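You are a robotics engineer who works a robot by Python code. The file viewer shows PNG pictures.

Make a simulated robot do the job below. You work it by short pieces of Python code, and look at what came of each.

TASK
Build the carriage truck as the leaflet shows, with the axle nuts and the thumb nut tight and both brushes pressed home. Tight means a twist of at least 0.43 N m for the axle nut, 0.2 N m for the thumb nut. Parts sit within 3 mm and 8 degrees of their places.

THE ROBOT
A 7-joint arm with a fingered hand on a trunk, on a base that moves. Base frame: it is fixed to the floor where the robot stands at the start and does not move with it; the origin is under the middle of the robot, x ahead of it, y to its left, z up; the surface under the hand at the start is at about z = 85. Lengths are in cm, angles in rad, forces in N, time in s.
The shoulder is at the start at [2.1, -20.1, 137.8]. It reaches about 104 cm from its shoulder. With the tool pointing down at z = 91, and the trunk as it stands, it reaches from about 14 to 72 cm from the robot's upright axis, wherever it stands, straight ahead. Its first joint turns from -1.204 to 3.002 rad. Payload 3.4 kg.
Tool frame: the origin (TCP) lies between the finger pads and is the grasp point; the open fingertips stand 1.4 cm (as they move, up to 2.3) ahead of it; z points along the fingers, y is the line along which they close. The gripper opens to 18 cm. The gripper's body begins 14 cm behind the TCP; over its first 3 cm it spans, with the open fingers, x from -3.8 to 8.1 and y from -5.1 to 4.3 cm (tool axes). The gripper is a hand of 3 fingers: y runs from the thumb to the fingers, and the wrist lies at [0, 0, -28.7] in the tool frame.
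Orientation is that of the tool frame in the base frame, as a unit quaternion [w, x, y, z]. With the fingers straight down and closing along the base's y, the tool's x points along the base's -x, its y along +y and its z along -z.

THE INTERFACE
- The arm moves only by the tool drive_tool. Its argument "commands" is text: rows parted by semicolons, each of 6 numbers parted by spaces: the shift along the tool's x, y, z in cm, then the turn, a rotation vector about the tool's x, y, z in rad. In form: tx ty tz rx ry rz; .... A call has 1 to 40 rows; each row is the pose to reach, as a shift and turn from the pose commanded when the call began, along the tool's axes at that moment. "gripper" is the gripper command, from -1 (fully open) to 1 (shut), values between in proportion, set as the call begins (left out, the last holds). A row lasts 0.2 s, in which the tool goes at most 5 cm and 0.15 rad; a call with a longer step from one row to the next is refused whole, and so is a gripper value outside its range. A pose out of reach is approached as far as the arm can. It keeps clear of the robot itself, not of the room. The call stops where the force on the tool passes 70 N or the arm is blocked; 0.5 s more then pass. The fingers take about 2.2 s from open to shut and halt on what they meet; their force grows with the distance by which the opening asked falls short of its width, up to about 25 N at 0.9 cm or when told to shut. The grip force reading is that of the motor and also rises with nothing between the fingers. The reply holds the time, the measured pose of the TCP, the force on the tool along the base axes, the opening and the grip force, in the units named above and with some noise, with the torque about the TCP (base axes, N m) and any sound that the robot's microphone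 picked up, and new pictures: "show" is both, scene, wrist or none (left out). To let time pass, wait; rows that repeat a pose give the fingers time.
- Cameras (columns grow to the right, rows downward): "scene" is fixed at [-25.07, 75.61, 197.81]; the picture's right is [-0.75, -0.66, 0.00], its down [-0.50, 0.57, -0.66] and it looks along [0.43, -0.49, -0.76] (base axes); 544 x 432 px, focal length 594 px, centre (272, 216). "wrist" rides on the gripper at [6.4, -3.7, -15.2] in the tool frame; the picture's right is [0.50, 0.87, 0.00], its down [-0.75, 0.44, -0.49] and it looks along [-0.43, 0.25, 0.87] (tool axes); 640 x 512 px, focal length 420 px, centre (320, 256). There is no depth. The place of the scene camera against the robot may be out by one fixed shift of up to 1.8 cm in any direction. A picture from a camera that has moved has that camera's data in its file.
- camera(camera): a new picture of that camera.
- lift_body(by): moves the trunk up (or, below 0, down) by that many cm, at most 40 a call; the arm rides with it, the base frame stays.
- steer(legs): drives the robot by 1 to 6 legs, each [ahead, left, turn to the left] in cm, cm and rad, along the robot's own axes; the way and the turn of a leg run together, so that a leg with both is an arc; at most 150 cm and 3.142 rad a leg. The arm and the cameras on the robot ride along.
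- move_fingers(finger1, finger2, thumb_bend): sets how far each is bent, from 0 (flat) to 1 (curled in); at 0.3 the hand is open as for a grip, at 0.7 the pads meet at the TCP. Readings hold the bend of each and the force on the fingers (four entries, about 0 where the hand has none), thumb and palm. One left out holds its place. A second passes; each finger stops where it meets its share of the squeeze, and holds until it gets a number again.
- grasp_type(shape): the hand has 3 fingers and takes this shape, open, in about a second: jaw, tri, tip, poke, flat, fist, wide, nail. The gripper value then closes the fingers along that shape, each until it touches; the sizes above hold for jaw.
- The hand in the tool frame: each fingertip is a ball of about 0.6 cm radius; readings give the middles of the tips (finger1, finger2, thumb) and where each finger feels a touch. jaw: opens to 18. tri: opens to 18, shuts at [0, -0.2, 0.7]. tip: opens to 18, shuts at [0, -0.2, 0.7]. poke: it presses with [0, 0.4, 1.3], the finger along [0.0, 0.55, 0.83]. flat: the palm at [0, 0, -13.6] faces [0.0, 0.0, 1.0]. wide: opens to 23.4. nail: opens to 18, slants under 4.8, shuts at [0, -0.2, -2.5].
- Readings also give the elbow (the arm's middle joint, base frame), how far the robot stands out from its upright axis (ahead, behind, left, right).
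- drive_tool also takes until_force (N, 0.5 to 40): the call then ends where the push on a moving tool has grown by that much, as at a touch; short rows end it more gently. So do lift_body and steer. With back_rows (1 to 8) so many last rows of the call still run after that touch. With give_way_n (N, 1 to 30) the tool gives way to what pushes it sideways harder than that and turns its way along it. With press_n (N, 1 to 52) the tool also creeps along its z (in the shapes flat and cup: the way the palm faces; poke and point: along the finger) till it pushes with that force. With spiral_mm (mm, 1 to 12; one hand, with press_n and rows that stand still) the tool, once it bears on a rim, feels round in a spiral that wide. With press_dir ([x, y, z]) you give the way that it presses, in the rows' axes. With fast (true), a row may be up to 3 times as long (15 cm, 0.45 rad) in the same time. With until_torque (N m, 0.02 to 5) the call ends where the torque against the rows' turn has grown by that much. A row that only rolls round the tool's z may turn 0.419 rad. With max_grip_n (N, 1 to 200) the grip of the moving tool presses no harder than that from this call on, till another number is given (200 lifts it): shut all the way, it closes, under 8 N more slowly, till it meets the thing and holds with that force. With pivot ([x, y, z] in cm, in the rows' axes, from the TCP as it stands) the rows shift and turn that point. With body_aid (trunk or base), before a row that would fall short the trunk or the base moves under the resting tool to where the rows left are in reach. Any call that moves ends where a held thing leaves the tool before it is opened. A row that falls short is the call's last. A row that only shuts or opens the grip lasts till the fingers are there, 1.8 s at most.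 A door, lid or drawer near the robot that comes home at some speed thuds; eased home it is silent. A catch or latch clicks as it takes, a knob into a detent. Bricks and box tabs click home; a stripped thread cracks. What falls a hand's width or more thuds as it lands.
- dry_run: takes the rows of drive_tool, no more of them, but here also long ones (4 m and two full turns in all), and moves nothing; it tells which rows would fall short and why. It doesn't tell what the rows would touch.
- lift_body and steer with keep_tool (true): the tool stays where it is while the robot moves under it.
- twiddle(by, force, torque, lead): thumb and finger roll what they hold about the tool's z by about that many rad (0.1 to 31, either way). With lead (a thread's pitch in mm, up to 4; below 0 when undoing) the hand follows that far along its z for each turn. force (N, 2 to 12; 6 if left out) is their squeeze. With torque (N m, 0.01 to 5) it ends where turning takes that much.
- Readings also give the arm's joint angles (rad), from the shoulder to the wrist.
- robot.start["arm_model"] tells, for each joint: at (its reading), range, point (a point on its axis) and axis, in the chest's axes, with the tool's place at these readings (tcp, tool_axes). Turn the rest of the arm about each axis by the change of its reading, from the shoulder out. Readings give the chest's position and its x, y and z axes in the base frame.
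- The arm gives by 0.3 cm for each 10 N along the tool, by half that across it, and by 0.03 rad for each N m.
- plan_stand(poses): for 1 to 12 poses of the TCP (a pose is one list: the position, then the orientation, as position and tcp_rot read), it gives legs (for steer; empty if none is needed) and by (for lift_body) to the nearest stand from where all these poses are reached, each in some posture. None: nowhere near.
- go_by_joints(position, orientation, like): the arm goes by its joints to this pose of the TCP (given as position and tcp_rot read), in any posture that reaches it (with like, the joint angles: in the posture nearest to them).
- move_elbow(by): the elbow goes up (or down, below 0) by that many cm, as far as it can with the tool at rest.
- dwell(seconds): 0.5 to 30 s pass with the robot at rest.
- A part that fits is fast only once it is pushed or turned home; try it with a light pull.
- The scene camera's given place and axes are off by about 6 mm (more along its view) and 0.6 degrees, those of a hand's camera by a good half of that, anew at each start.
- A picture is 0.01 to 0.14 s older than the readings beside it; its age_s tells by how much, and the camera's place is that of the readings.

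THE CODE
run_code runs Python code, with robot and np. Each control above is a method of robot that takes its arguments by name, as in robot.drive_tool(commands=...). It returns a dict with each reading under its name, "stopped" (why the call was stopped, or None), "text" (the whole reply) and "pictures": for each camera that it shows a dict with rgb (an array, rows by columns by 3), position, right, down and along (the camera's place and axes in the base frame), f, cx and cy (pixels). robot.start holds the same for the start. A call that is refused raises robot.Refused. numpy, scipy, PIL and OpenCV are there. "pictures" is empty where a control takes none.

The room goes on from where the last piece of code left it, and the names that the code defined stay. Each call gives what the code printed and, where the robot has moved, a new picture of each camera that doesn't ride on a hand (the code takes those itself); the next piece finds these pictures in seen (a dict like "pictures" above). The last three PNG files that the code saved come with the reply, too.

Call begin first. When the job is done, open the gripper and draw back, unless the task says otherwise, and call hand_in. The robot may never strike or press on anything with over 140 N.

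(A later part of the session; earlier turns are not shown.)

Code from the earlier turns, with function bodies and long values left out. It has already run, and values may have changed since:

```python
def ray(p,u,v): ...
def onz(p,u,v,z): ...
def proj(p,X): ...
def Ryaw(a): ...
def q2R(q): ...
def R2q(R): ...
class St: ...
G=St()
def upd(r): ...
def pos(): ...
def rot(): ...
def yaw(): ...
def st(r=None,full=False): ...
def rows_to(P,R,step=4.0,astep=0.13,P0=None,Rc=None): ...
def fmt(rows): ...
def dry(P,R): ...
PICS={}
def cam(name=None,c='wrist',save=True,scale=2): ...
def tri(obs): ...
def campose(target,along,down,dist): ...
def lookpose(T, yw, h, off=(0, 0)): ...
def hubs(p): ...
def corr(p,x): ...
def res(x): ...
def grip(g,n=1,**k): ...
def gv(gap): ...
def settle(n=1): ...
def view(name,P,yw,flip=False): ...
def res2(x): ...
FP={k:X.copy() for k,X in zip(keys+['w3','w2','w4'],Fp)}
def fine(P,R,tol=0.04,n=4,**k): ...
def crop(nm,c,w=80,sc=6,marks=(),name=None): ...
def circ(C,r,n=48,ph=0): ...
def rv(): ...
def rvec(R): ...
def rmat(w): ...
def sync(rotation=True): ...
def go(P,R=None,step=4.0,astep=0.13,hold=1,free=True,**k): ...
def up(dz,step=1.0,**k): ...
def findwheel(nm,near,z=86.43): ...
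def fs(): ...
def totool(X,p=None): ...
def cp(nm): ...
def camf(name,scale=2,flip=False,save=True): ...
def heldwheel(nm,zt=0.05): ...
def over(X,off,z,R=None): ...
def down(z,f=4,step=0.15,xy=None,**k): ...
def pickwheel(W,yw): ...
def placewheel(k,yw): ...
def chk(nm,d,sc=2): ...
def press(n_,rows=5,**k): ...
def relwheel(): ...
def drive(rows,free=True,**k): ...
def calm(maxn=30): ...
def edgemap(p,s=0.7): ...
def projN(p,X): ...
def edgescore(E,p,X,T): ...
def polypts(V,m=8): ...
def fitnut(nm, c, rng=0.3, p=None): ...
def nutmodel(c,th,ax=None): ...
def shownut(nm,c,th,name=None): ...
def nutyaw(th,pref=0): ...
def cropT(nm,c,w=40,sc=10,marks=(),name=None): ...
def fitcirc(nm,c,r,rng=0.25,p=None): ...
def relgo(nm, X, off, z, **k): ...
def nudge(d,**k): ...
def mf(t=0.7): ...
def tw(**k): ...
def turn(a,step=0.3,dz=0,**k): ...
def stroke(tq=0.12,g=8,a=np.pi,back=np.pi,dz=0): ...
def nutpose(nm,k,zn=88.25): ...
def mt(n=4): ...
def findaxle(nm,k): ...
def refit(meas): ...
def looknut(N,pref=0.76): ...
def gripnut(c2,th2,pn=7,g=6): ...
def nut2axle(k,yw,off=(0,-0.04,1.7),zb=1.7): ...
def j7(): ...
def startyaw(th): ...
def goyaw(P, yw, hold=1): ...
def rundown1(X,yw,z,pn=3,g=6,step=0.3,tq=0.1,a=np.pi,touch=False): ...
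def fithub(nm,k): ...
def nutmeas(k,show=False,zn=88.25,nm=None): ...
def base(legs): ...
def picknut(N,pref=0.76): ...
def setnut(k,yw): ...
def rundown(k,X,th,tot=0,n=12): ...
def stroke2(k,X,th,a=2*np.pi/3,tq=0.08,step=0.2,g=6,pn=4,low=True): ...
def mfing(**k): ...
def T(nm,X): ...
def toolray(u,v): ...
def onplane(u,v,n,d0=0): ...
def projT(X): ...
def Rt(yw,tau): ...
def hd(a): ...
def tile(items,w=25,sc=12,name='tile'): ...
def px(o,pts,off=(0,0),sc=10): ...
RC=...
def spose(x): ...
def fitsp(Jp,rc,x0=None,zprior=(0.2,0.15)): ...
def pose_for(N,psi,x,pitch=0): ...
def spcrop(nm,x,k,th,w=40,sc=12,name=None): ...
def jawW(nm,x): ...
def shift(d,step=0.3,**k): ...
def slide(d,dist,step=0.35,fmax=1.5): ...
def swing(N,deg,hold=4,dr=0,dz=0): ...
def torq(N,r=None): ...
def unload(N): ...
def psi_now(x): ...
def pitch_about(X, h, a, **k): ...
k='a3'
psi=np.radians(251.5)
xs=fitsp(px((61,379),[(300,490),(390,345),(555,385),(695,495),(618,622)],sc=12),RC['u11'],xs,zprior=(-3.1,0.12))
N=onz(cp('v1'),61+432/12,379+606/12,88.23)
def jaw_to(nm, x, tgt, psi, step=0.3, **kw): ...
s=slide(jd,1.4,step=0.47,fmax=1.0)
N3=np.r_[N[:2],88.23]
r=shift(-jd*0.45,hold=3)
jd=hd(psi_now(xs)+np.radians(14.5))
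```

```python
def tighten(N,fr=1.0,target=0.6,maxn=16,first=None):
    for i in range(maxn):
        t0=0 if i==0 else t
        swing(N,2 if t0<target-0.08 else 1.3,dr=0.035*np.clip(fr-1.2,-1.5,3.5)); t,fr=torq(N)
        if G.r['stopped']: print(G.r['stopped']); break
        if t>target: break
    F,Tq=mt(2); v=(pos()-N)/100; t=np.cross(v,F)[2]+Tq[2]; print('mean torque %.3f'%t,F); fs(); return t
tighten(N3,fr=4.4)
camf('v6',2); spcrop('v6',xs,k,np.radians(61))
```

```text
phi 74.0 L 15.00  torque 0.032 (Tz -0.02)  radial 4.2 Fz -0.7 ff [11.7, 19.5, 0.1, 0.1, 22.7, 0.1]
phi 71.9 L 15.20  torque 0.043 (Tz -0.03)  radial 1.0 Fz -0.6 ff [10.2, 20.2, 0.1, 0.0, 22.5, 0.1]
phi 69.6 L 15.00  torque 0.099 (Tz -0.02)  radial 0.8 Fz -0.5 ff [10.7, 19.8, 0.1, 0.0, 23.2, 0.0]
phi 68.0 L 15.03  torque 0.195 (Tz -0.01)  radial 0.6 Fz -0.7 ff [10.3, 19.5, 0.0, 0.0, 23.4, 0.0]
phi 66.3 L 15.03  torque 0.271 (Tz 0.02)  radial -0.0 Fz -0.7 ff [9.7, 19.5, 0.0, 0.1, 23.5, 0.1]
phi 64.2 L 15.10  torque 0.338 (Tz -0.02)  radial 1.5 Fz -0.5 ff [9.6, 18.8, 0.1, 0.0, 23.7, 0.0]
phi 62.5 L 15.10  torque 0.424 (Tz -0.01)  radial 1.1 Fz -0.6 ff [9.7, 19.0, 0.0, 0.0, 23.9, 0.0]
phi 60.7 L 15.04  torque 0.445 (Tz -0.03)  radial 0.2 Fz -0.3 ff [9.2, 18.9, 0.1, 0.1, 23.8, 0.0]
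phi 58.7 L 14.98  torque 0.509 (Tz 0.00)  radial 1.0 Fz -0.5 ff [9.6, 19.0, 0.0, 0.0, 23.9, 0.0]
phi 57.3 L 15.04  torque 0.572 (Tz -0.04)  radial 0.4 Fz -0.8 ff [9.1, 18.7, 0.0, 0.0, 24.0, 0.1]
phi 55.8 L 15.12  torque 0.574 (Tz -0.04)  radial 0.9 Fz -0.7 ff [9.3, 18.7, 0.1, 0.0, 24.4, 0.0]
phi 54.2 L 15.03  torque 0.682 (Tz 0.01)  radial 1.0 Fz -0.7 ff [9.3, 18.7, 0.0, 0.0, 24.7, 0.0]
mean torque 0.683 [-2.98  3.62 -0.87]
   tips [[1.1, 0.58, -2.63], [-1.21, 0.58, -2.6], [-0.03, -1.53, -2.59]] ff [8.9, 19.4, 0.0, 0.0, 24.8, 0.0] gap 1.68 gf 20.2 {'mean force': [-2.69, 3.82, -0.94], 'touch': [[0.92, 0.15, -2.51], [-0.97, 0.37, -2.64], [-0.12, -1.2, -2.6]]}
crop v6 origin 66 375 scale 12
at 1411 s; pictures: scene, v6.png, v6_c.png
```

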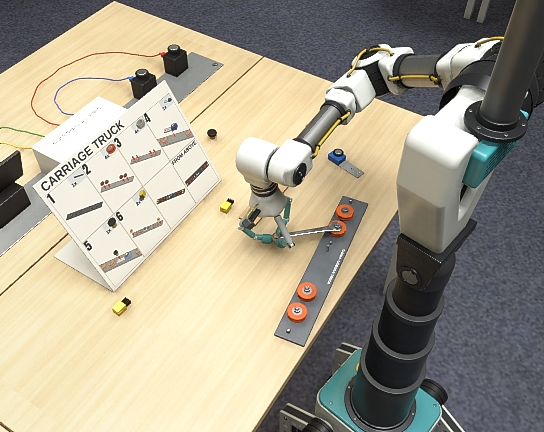

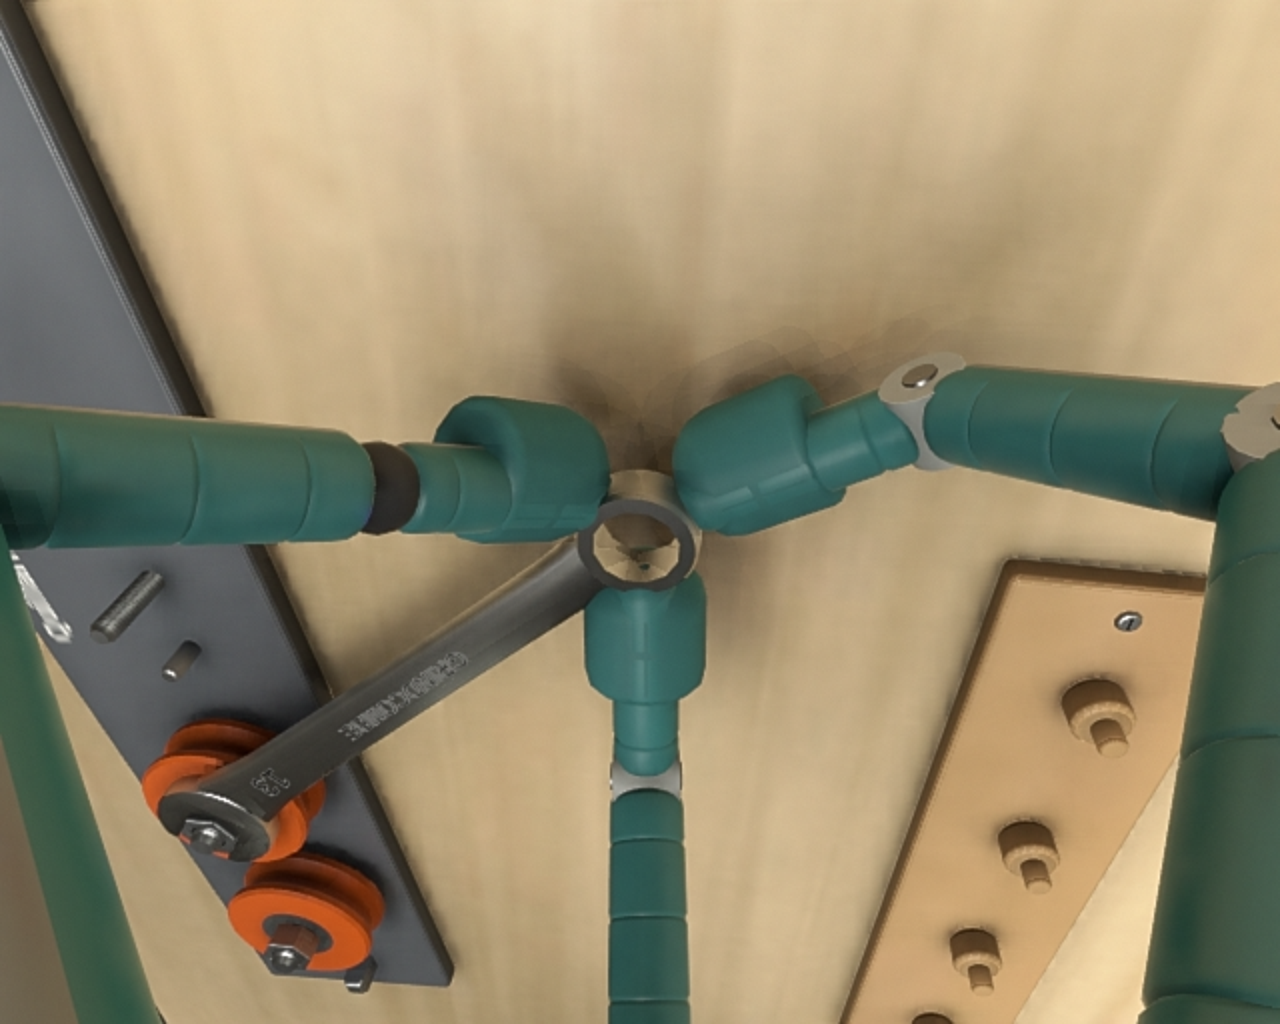

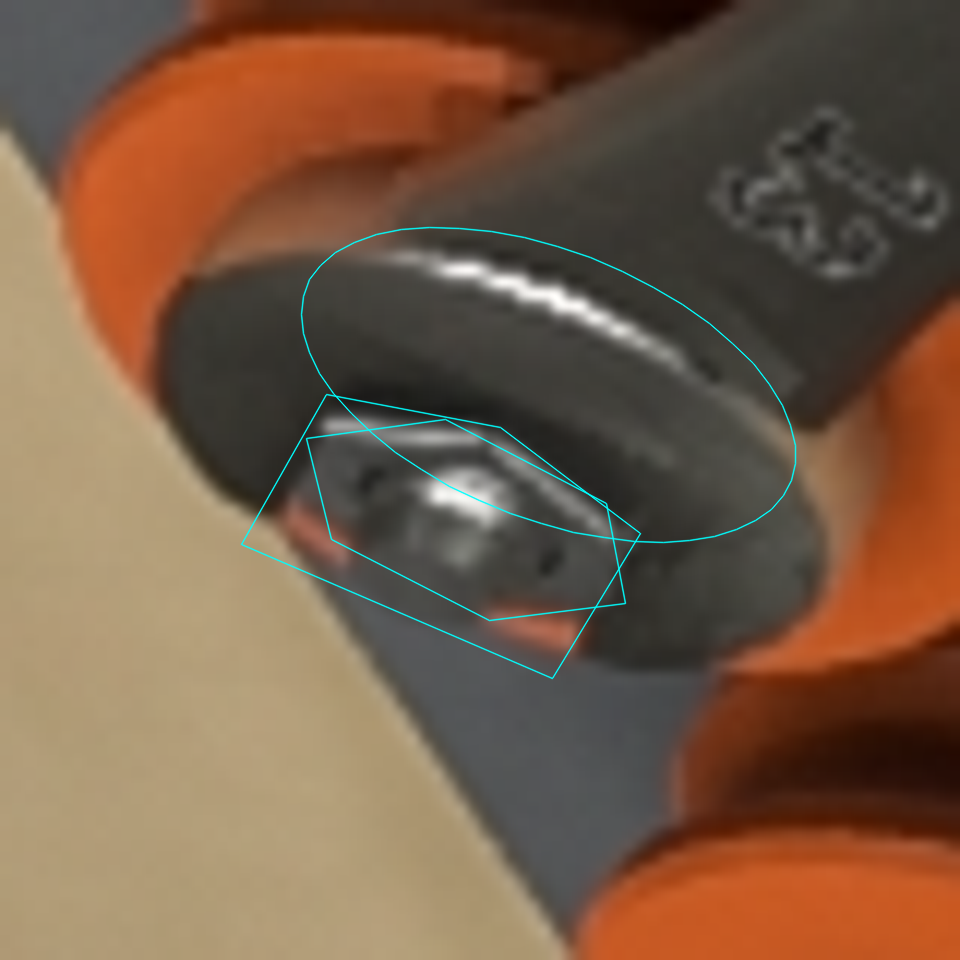

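```python
unload(N3)
jd=hd(psi_now(xs)+np.radians(14.5))
s=slide(-jd,2.2,step=0.55,fmax=2.5)
if s>2.1: up(1.6,step=0.4); settle()
camf('v7',2); fs(); print(G.r['joint angles'])
print([j['range'] for j in robot.start['arm_model']['joints']] if 'joints' in robot.start['arm_model'] else robot.start['arm_model'])
for kk,phi in [('a2',-5),('a2',-28),('a1',-2),('a1',-25)]:
    P,R=pose_for([*FP[kk][:2],88.3],np.radians(phi+180),xs); print(kk,phi,np.round(P,1)); dry(P,R)
```

```text
phi 55.6 L 15.05  torque 0.069 (Tz -0.01)  radial 1.1 Fz -0.6 ff [9.4, 20.0, 0.1, 0.0, 21.4, 0.1]
phi 56.5 L 15.12  torque -0.024 (Tz -0.01)  radial 1.5 Fz -0.6 ff [9.6, 20.0, 0.1, 0.0, 21.5, 0.0]
phi 57.6 L 15.09  torque 0.025 (Tz -0.01)  radial 2.5 Fz -0.8 ff [9.9, 19.8, 0.0, 0.0, 21.7, 0.0]
0.55 [31.54  6.83 85.13] [-0.08  0.21 -0.69] [0.04, 0.0, 0.03]
1.1 [31.7   7.3  85.27] [-0.1   0.25 -0.64] [0.03, -0.02, 0.0]
1.65 [32.03  7.8  85.19] [-0.04 -0.02 -0.55] [0.02, 0.01, 0.05]
2.2 [32.17  8.38 85.09] [ 0.18 -0.11 -0.65] [0.01, 0.0, 0.02]
   tips [[1.12, 0.52, -2.61], [-1.19, 0.57, -2.58], [-0.07, -1.35, -2.62]] ff [9.5, 20.6, 0.0, 0.0, 21.5, 0.1] gap 1.69 gf 20.1 {'mean force': [0.15, -0.34, -0.86], 'touch': [[0.81, 0.16, -2.56], [-1.11, 0.4, -2.59], [-0.09, -1.19, -2.58]]}
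[1.063, 0.25, -1.681, 1.979, 1.138, -1.66, 2.012]
{'at': [1.27077, 1.28456, -1.28194, 2.13244, 1.49487, -1.61705, -0.73688], 'range': [[-1.15192, 2.96706], [-0.40143, 2.56563], [-2.56563, 2.56563], [0.03491, 2.51327], [-2.86234, 2.86234], [-2.00713, 2.00713], [-3.00197, 3.00197]], 'point': [[1.71, -11.84, 0.13], [1.71, -19.33, 0.17], [4.83, -30.41, -0.73], [15.19, -55.4, -2.82], [25.2, -49.13, -2.55], [46.32, -35.71, -1.46], [46.35, -35.76, -6.96]], 'axis': [[0.0, -1.0, 0.0055], [-0.2936, -0.0053, -0.9559], [0.2699, -0.9598, -0.0776], [0.0202, -0.0749, 0.997], [0.671, 0.7402, 0.042], [0.7405, -0.6719, 0.0105], [0.005, -0.0101, -0.9999]], 'slides': [False, False, False, False, False, False, False], 'tcp': [46.46, -36.0, -30.18], 'tool_axes': [[-1.0, 0.0, -0.005], [0.0001, 0.9999, -0.0101], [0.005, -0.0101, -0.9999]]}
a2 -5 [32.1 11.6 85.2]
every row is in reach
fingertips at the last pose, as now bent (base frame): [[33.6, 11.2, 87.5], [31.4, 10.6, 87.8], [32.2, 12.8, 87.8]]
a2 -28 [30.4  6.  85.2]
every row is in reach
fingertips at the last pose, as now bent (base frame): [[31.7, 5.0, 87.5], [29.4, 5.3, 87.8], [31.0, 7.0, 87.8]]
a1 -2 [30.4 17.9 85.2]
every row is in reach
fingertips at the last pose, as now bent (base frame): [[32.0, 17.5, 87.5], [29.8, 16.8, 87.8], [30.4, 19.0, 87.8]]
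a1 -25 [29.  12.2 85.2]
every row is in reach
fingertips at the last pose, as now bent (base frame): [[30.4, 11.2, 87.5], [28.1, 11.4, 87.8], [29.5, 13.2, 87.8]]
at 1421 s; pictures: scene, v7.png
```

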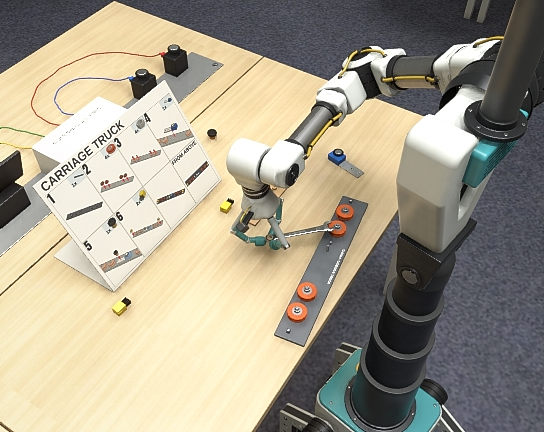

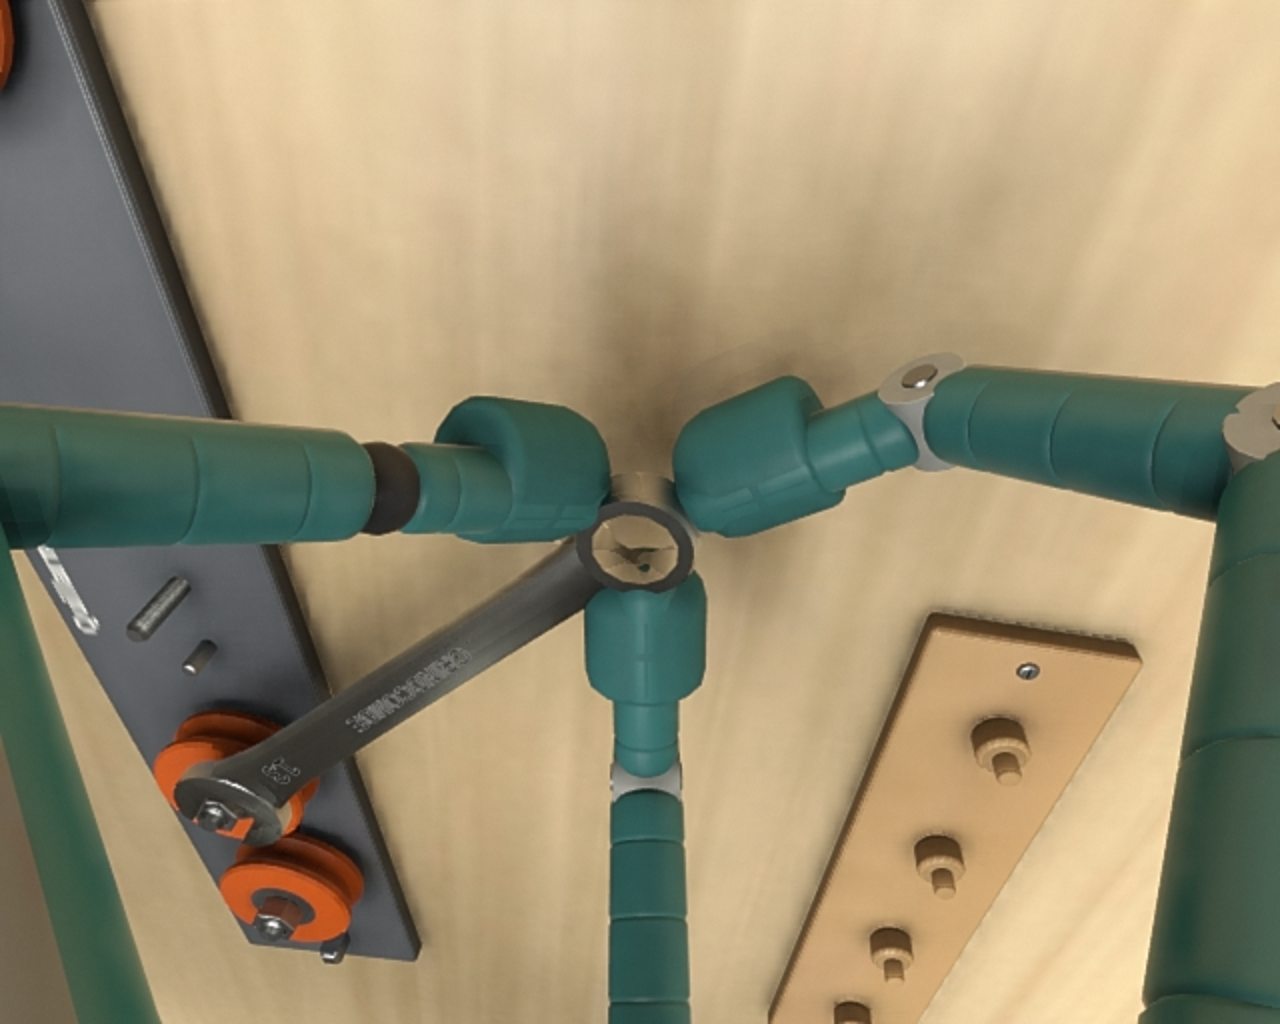

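```python
xs=fitsp(np.array([[193,818],[207,793],[235,800],[257,818],[245,839]])/2,np.array([635,547])/2,xs,zprior=(-3.15,0.12))
up(0.8,step=0.4)
k='a2'; psi=np.radians(175.0); jd=hd(psi+np.radians(14.5))
P,R=pose_for(np.r_[FP[k][:2],89.5]-jd*3.6,psi,xs); print(P,G.cP)
go(P+[0,0,1.0],R,step=1.0,astep=0.06); fs()
go(P,R,step=0.5,hold=2); settle(); st(); fs(); print(G.r['joint angles'],G.r['elbow'])
camf('w1',2); spcrop('w1',xs,k,np.radians(38))
```

```text
ring [-0.19 -0.2  -3.15] head,droop,roll [196.9  11.1   1.4] sd [0.1 0.3 0.8] nutc [-14.22  -4.45  -0.16] res [ 0.7 -0.4 -0.1  0.6 -0.3 -0.   0.1 -0.5 -0.4  0.3  0.  -0.  -0. ]
[35.52 12.19 86.46] [32.12  8.38 87.55]
   tips [[1.12, 0.52, -2.61], [-1.19, 0.57, -2.58], [-0.07, -1.35, -2.62]] ff [9.6, 20.8, 0.0, 0.0, 22.0, 0.0] gap 1.69 gf 19.8 {'touch': [[0.86, 0.16, -2.59], [-1.11, 0.38, -2.65], [-0.11, -1.15, -2.58]]}
t 1428.2 p [35.49, 12.18, 86.46] yaw -2.927 z [-0.189, 0.046, -0.981] F [-0.2, -0.8, -0.6] T [0.01, -0.07, 0.06] gap 1.69 gf 20.7 stop None
   tips [[1.12, 0.52, -2.61], [-1.19, 0.57, -2.58], [-0.07, -1.35, -2.62]] ff [9.5, 20.7, 0.1, 0.0, 22.0, 0.1] gap 1.69 gf 20.7 {'mean force': [0.1, -0.31, -0.71], 'touch': [[0.99, 0.21, -2.61], [-1.07, 0.48, -2.58], [-0.1, -1.04, -2.61]]}
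[0.937, 0.234, -1.471, 1.827, 1.145, -1.625, 2.904] [29.61, -24.05, 114.82]
crop w1 origin 75 368 scale 12
at 1428 s; pictures: scene, w1.png, w1_c.png
```

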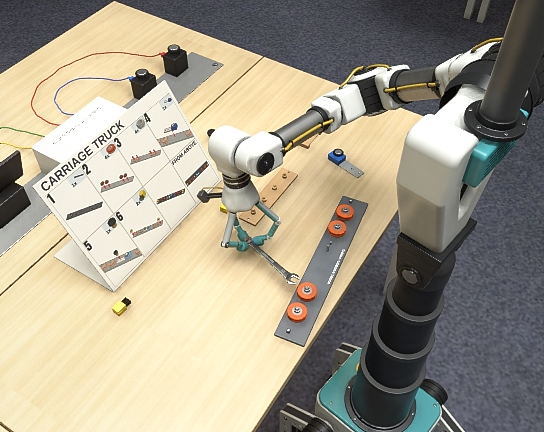

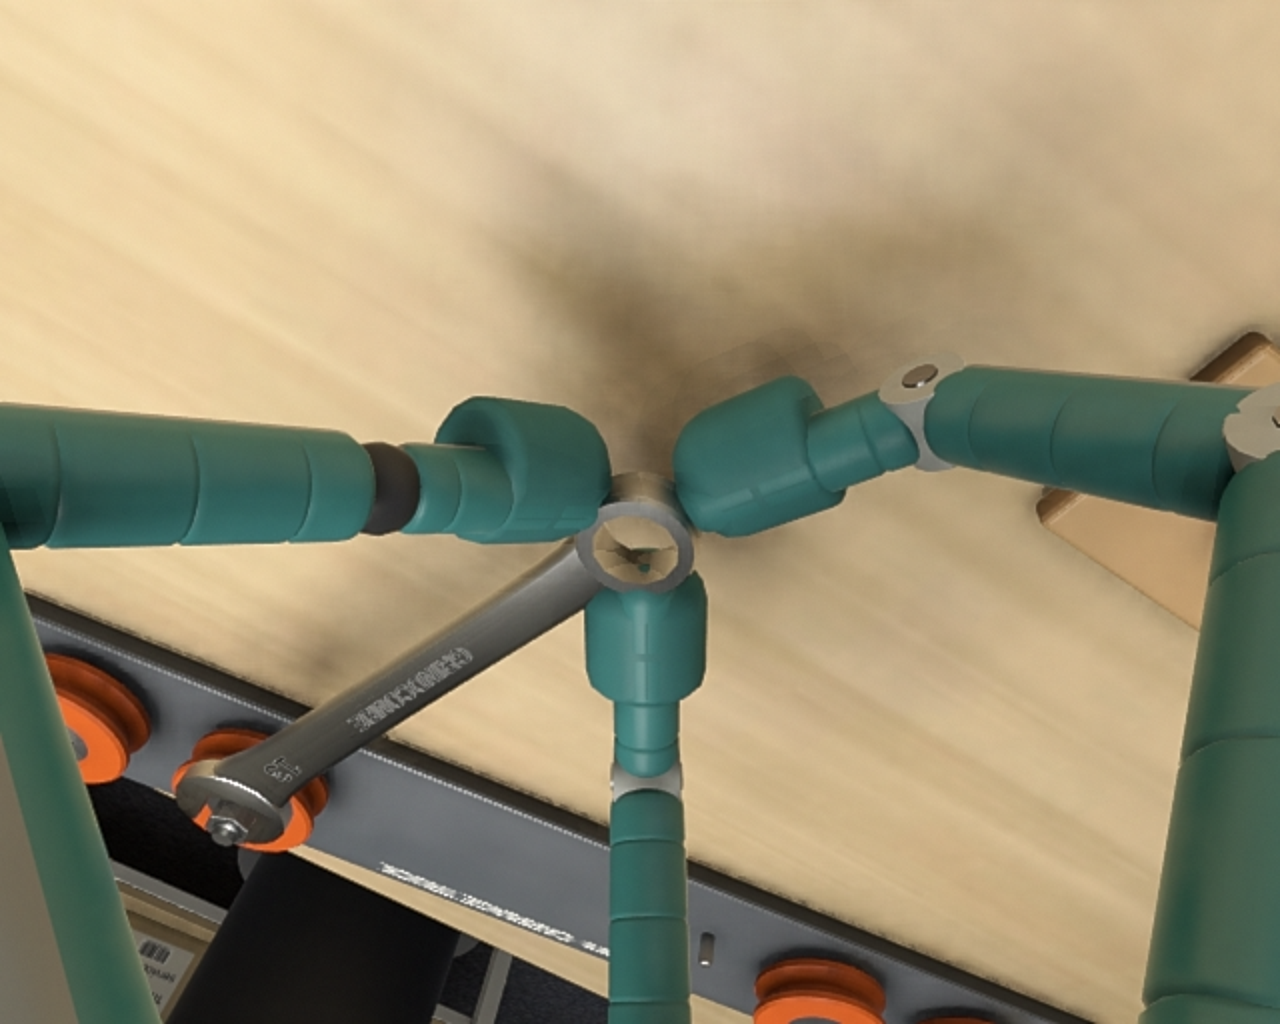

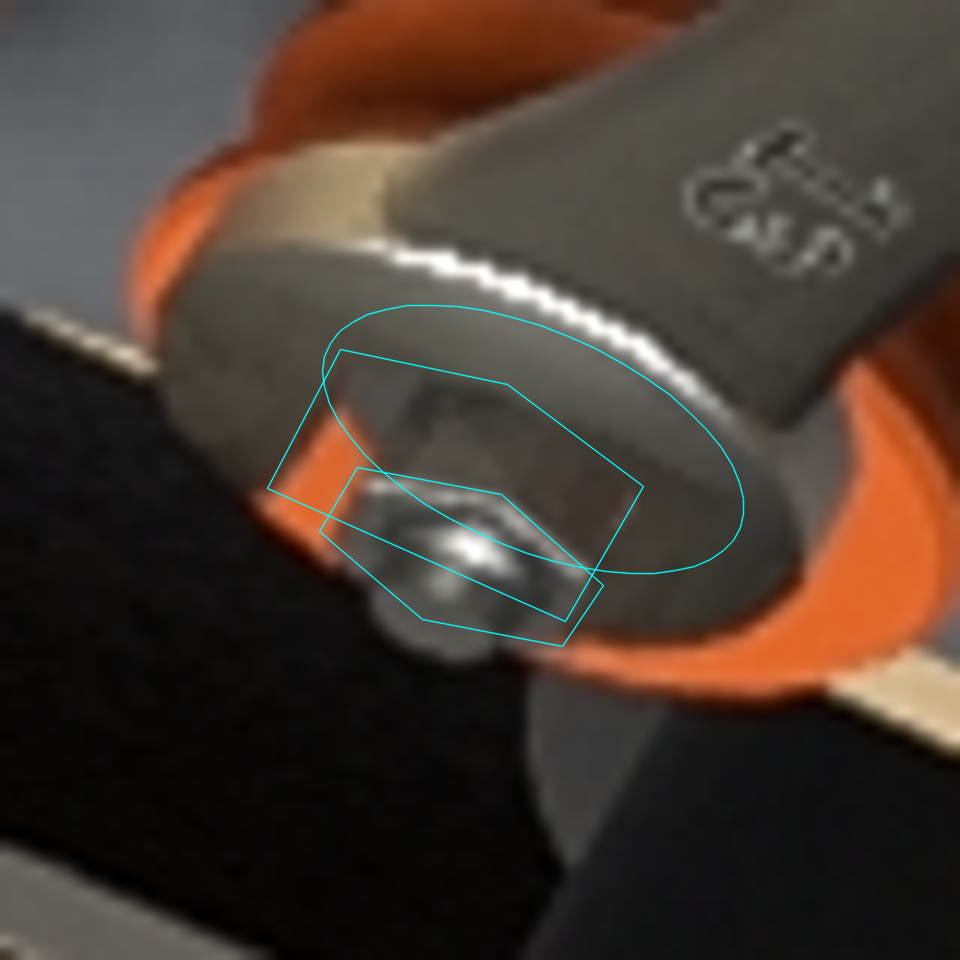

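```python
up(2.0,step=0.4)
r=upd(robot.steer(legs=[[-12,9.7,0],[0,10,0]],keep_tool=True)); print(r['stopped']); calm(); st(); fs(); print(G.r['joint angles'],G.r['elbow'])
go(P,R,step=0.5,hold=2); settle(); st(); fs(); print(G.r['joint angles'],G.r['elbow'])
camf('w2',2); spcrop('w2',xs,k,np.radians(38))
```

```text
None
calm after 4 [-14.76, 22.03, -0.005] [-14.41, 21.31, 137.05]
t 1439.4 p [35.44, 12.2, 88.34] yaw -2.923 z [-0.19, 0.038, -0.981] F [-0.8, 0.4, 0.2] T [-0.01, -0.06, 0.0] gap 1.67 gf 19.9 stop None
   tips [[1.12, 0.52, -2.61], [-1.19, 0.57, -2.58], [-0.07, -1.35, -2.62]] ff [9.3, 21.2, 0.0, 0.1, 21.7, 0.0] gap 1.67 gf 19.9 {'mean force': [0.02, -0.35, -0.7], 'touch': [[0.73, 0.27, -2.5], [-1.13, 0.44, -2.59], [-0.14, -1.11, -2.66]]}
[1.021, 0.552, -1.344, 1.728, 1.285, -1.618, 2.477] [16.46, -15.97, 119.77]
t 1441.2 p [35.54, 12.09, 86.58] yaw -2.923 z [-0.19, 0.038, -0.981] F [0.3, 0.8, -0.5] T [0.04, -0.07, 0.0] gap 1.67 gf 19.9 stop None
   tips [[1.12, 0.52, -2.61], [-1.19, 0.57, -2.58], [-0.07, -1.35, -2.62]] ff [9.4, 21.2, 0.0, 0.0, 21.8, 0.1] gap 1.67 gf 19.9 {'mean force': [-0.14, -0.04, -0.83], 'touch': [[0.8, 0.31, -2.49], [-1.11, 0.4, -2.63], [-0.17, -1.16, -2.57]]}
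[1.0, 0.543, -1.354, 1.695, 1.26, -1.592, 2.456] [16.2, -15.73, 119.21]
crop w2 origin 74 365 scale 12
at 1441 s; pictures: scene, w2.png, w2_c.png
```

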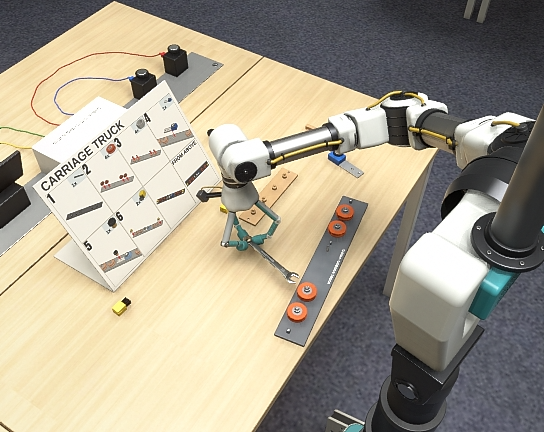

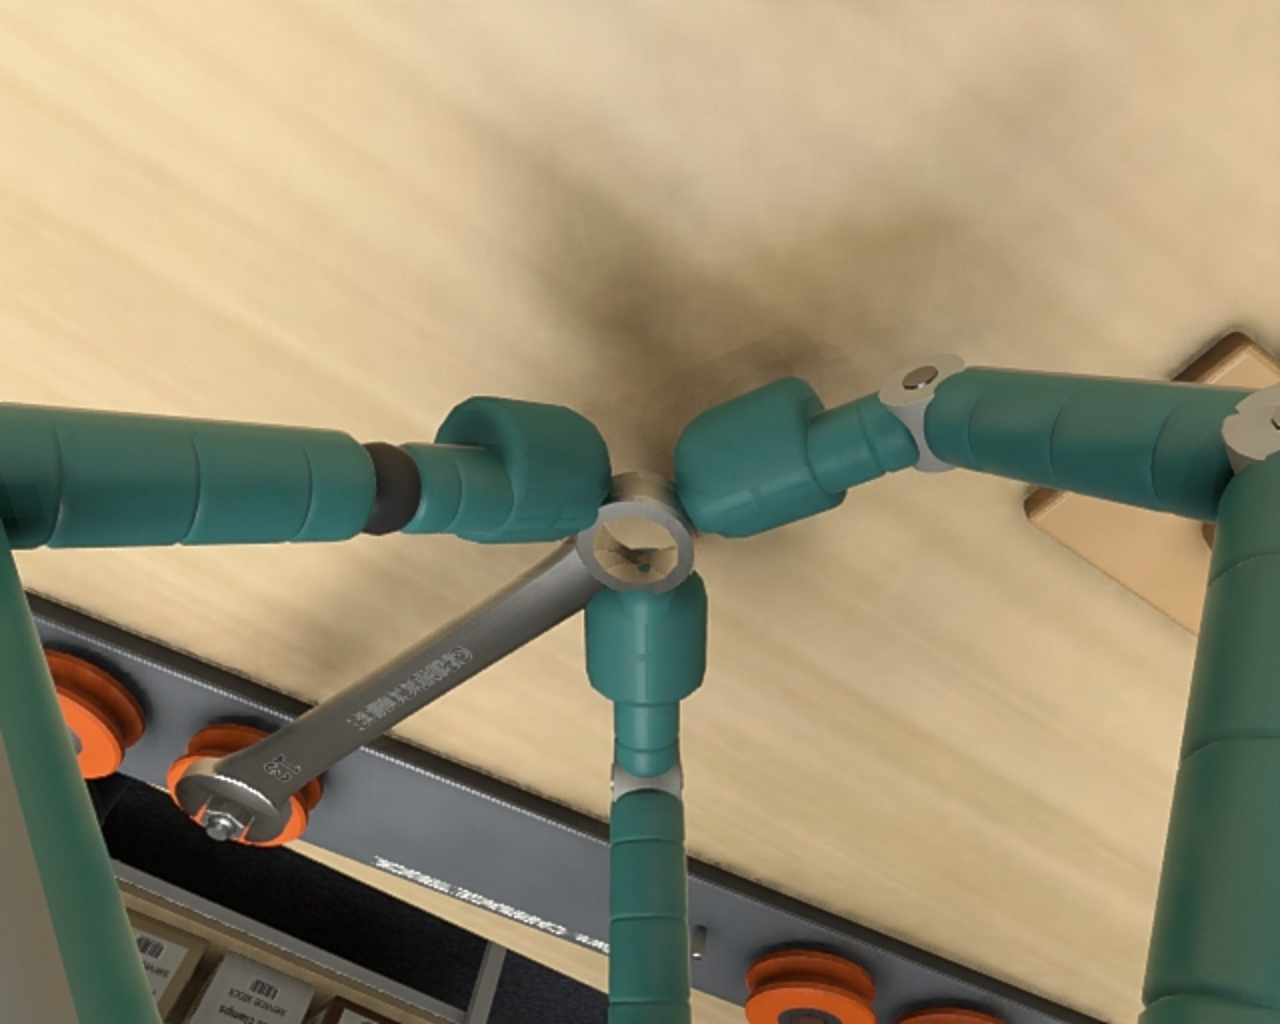

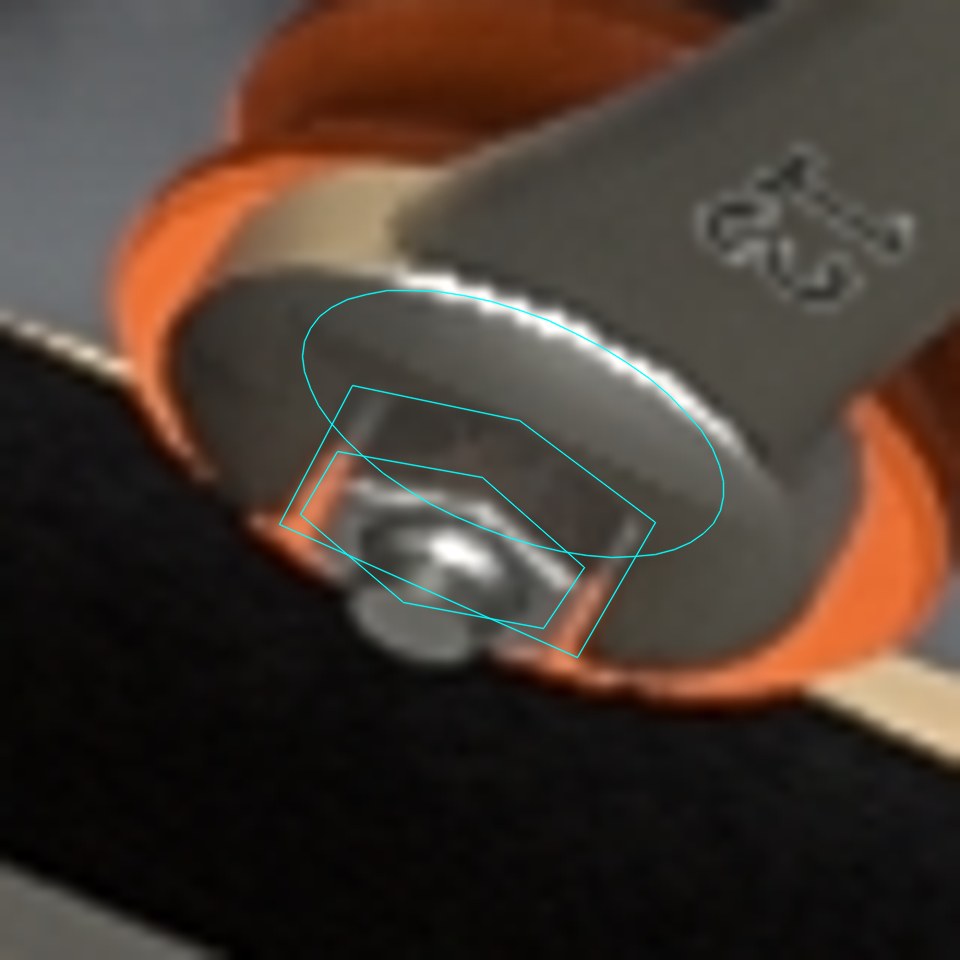

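```python
N=onz(cp('w2'),74+446/12,365+568/12,88.23); print(N,FP[k]); FP[k]=np.r_[N[:2],88.5]
psi=np.radians(176.0); jd=hd(psi+np.radians(14.5))
jaw_to('w2',xs,np.r_[N[:2],88.35]-jd*2.3,psi); settle(); st(); fs()
camf('w3',2,save=False); print(jawW('w3',xs),np.r_[N[:2],88.35]-jd*2.3); spcrop('w3',xs,k,np.radians(40.5))
```

```text
[17.22 12.8  88.23] [17.44 12.92 88.5 ]
t 1443.6 p [33.95, 12.13, 85.1] yaw -2.914 z [-0.195, 0.045, -0.98] F [-0.8, 0.6, 0.2] T [-0.01, -0.07, 0.01] gap 1.67 gf 20.2 stop None
   tips [[1.12, 0.52, -2.61], [-1.19, 0.57, -2.58], [-0.07, -1.35, -2.62]] ff [9.4, 20.9, 0.0, 0.1, 22.1, 0.0] gap 1.67 gf 20.2 {'mean force': [0.04, -0.13, -0.5], 'touch': [[0.99, 0.22, -2.47], [-1.07, 0.43, -2.54], [-0.03, -1.08, -2.63]]}
[19.42 13.42 88.25] [19.48 13.22 88.35]
crop w3 origin 73 373 scale 12
at 1444 s; pictures: scene, w3_c.png
```

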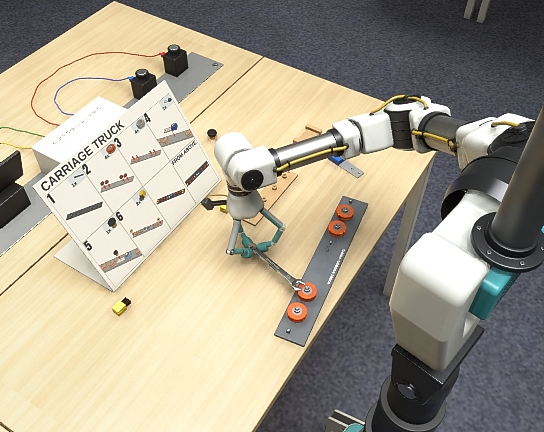

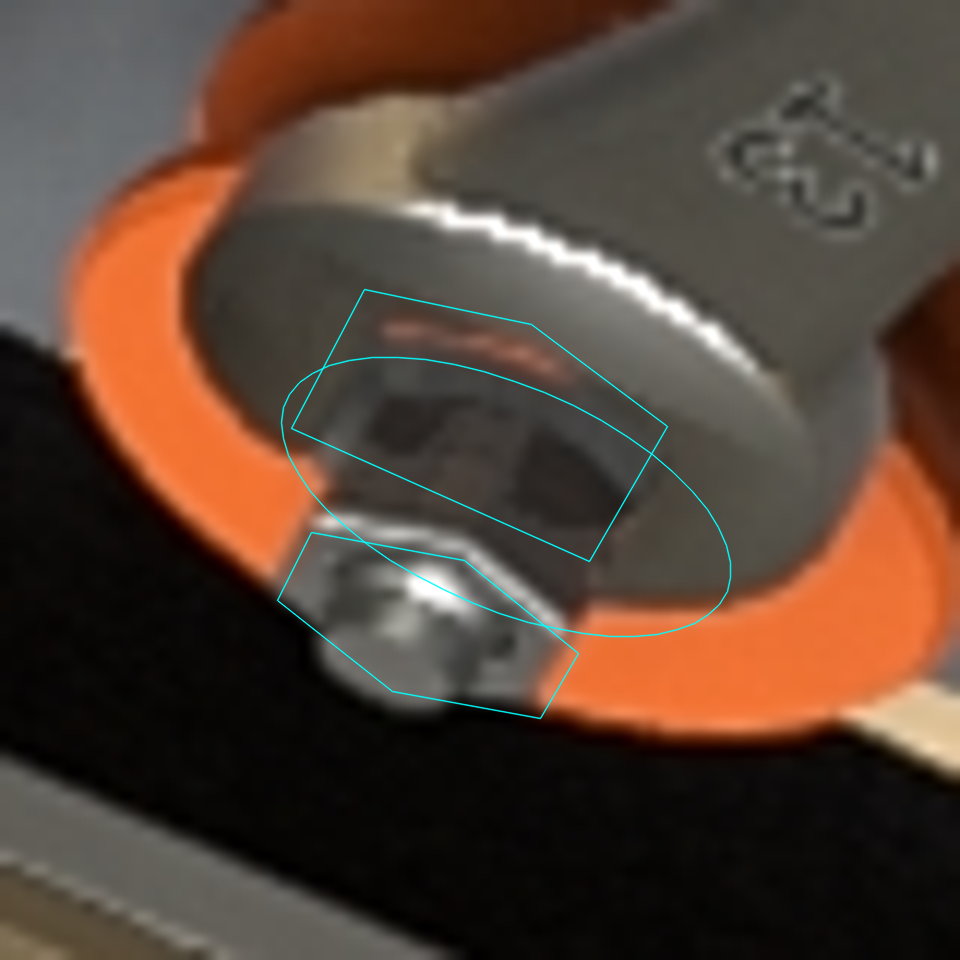

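```python
def slide(d,dist,step=0.35,fmax=1.5):
    n=int(round(dist/step)); s=0
    for i in range(n):
        r=shift(d*dist/n,step=0.2,hold=3); s+=dist/n; F=np.array(r.get('mean force',r['wrist_force']))
        print(round(s,2),pos(),F,r['wrist_torque'])
        if -F@d>fmax: return -s
    return s
s=slide(jd,0.9,step=0.45,fmax=1.0)
if s>0: s=slide(jd,1.44,step=0.16,fmax=1.2)
camf('w4',2,save=False); print(jawW('w4',xs)); fs(); spcrop('w4',xs,k,np.radians(40.5))
```

```text
0.45 [33.59 12.15 85.19] [ 0.17  0.08 -0.8 ] [-0.02, -0.04, 0.0]
0.9 [33.31 12.07 85.27] [-0.14 -0.04 -0.62] [0.01, -0.06, 0.01]
0.16 [32.96 11.96 85.2 ] [ 0.65 -0.22 -0.94] [0.03, -0.1, -0.02]
0.32 [32.93 12.05 85.25] [ 0.12 -0.12 -0.94] [-0.03, -0.05, 0.01]
0.48 [32.78 12.03 85.35] [-0.43  0.09 -0.65] [-0.01, -0.1, 0.0]
0.64 [32.44 11.99 85.35] [-0.04 -0.31 -0.96] [-0.02, -0.06, 0.02]
0.8 [32.37 11.9  85.25] [-0.2   0.23 -0.78] [0.0, -0.11, -0.01]
0.96 [32.18 11.83 85.17] [-0.05 -0.03 -0.56] [-0.01, -0.03, -0.02]
1.12 [32.06 11.88 85.29] [ 1.06 -0.07 -0.85] [-0.01, -0.03, 0.04]
1.28 [32.02 11.84 85.29] [ 4.62 -0.68 -0.81] [0.02, 0.06, 0.0]
[17.43 13.01 88.44]
   tips [[1.12, 0.52, -2.61], [-1.19, 0.57, -2.58], [-0.07, -1.35, -2.62]] ff [11.1, 19.8, 0.0, 0.0, 22.0, 0.1] gap 1.7 gf 20.2 {'mean force': [4.62, -0.68, -0.81], 'touch': [[0.91, 0.3, -2.4], [-0.96, 0.36, -2.6], [-0.17, -1.08, -2.62]]}
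crop w4 origin 78 363 scale 12
at 1454 s; pictures: scene, w4_c.png
```

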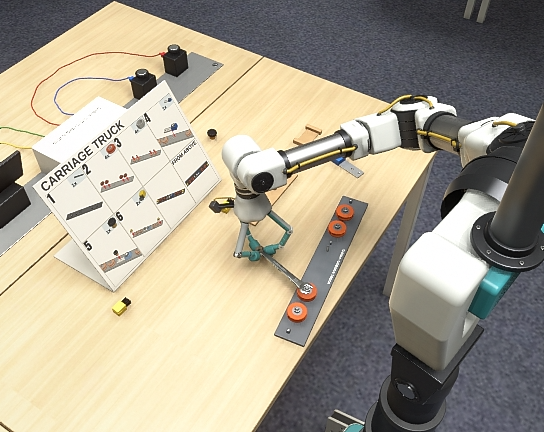

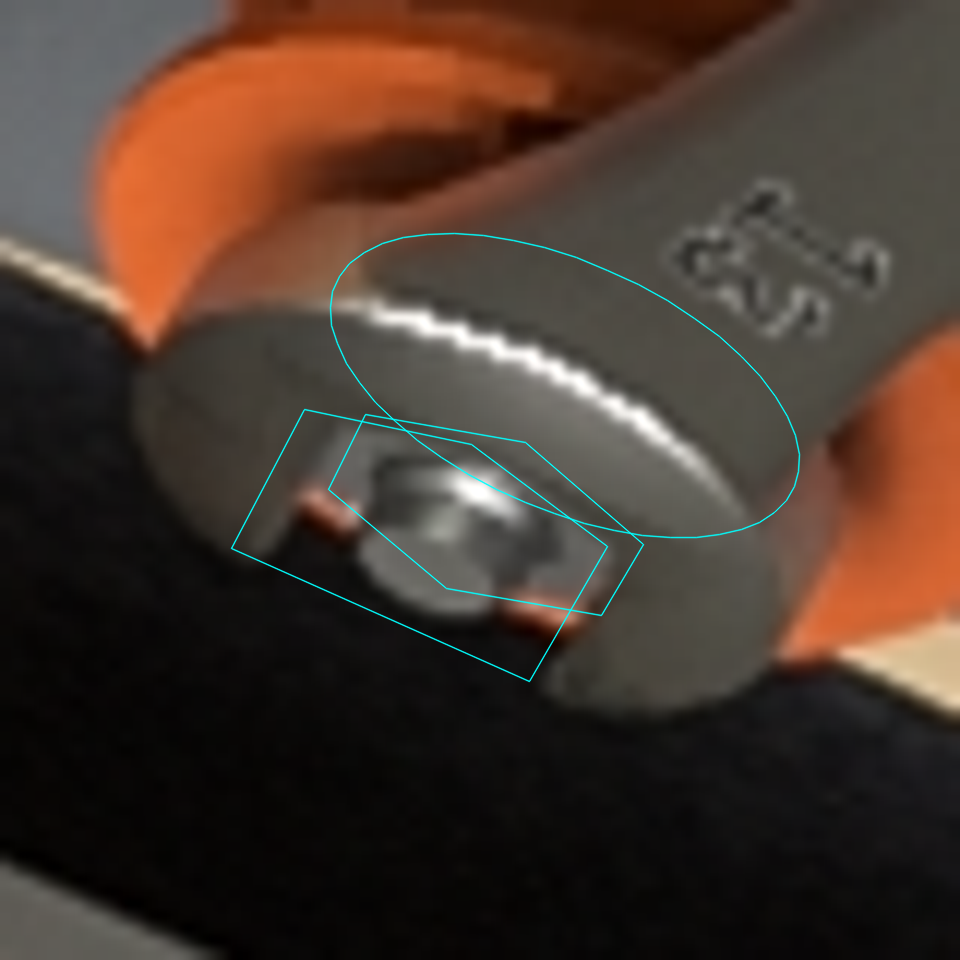

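```python
N2=np.array([17.28,12.88,88.23])
r=shift(-jd*0.15+[0,0,-0.15],hold=3); t,fr=torq(N2)
tighten(N2,fr=fr,target=0.58)
camf('w5',2); spcrop('w5',xs,k,np.radians(40.5)); print(G.r['joint angles'])
```

```text
phi -4.0 L 15.02  torque -0.032 (Tz -0.05)  radial 2.6 Fz -0.8 ff [10.0, 20.3, 0.0, 0.0, 21.7, 0.1]
phi -6.0 L 14.92  torque -0.035 (Tz 0.01)  radial 1.3 Fz -0.7 ff [9.5, 20.6, 0.0, 0.0, 21.8, 0.0]
phi -7.7 L 14.83  torque 0.067 (Tz 0.01)  radial 2.2 Fz -0.7 ff [10.2, 20.2, 0.0, 0.0, 22.1, 0.0]
phi -9.6 L 14.81  torque 0.150 (Tz 0.01)  radial 1.3 Fz -0.8 ff [9.7, 20.2, 0.0, 0.0, 22.2, 0.1]
phi -12.2 L 14.91  torque 0.261 (Tz 0.03)  radial 1.6 Fz -0.7 ff [9.6, 20.1, 0.0, 0.0, 22.3, 0.0]
phi -13.5 L 14.83  torque 0.294 (Tz 0.02)  radial 1.3 Fz -0.7 ff [9.2, 19.9, 0.1, 0.0, 22.5, 0.0]
phi -16.3 L 14.92  torque 0.285 (Tz 0.00)  radial -0.8 Fz -0.4 ff [8.6, 20.5, 0.0, 0.0, 22.7, 0.1]
phi -17.5 L 14.87  torque 0.385 (Tz 0.05)  radial 0.1 Fz -0.9 ff [8.8, 19.8, 0.1, 0.1, 23.1, 0.0]
phi -19.4 L 14.87  torque 0.427 (Tz -0.02)  radial 2.6 Fz -0.6 ff [9.8, 19.9, 0.0, 0.0, 23.8, 0.0]
phi -21.4 L 14.95  torque 0.497 (Tz -0.02)  radial 0.5 Fz -0.3 ff [9.0, 19.7, 0.0, 0.0, 23.6, 0.0]
phi -23.6 L 14.90  torque 0.557 (Tz -0.01)  radial 2.0 Fz -0.8 ff [9.3, 19.1, 0.1, 0.0, 23.9, 0.1]
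phi -24.8 L 14.90  torque 0.652 (Tz 0.01)  radial 2.4 Fz -1.2 ff [9.4, 18.9, 0.0, 0.0, 24.0, 0.0]
mean torque 0.632 [ 4.03  2.96 -1.08]
   tips [[1.12, 0.52, -2.61], [-1.19, 0.57, -2.58], [0.01, -1.51, -2.62]] ff [9.3, 18.9, 0.1, 0.0, 24.1, 0.0] gap 1.72 gf 19.9 {'mean force': [4.13, 3.05, -0.88], 'touch': [[0.82, 0.19, -2.52], [-1.02, 0.29, -2.71], [-0.1, -1.22, -2.68]]}
crop w5 origin 76 366 scale 12
[0.873, 0.756, -1.295, 1.901, 1.22, -1.504, 2.784]
at 1470 s; pictures: scene, w5.png, w5_c.png
```

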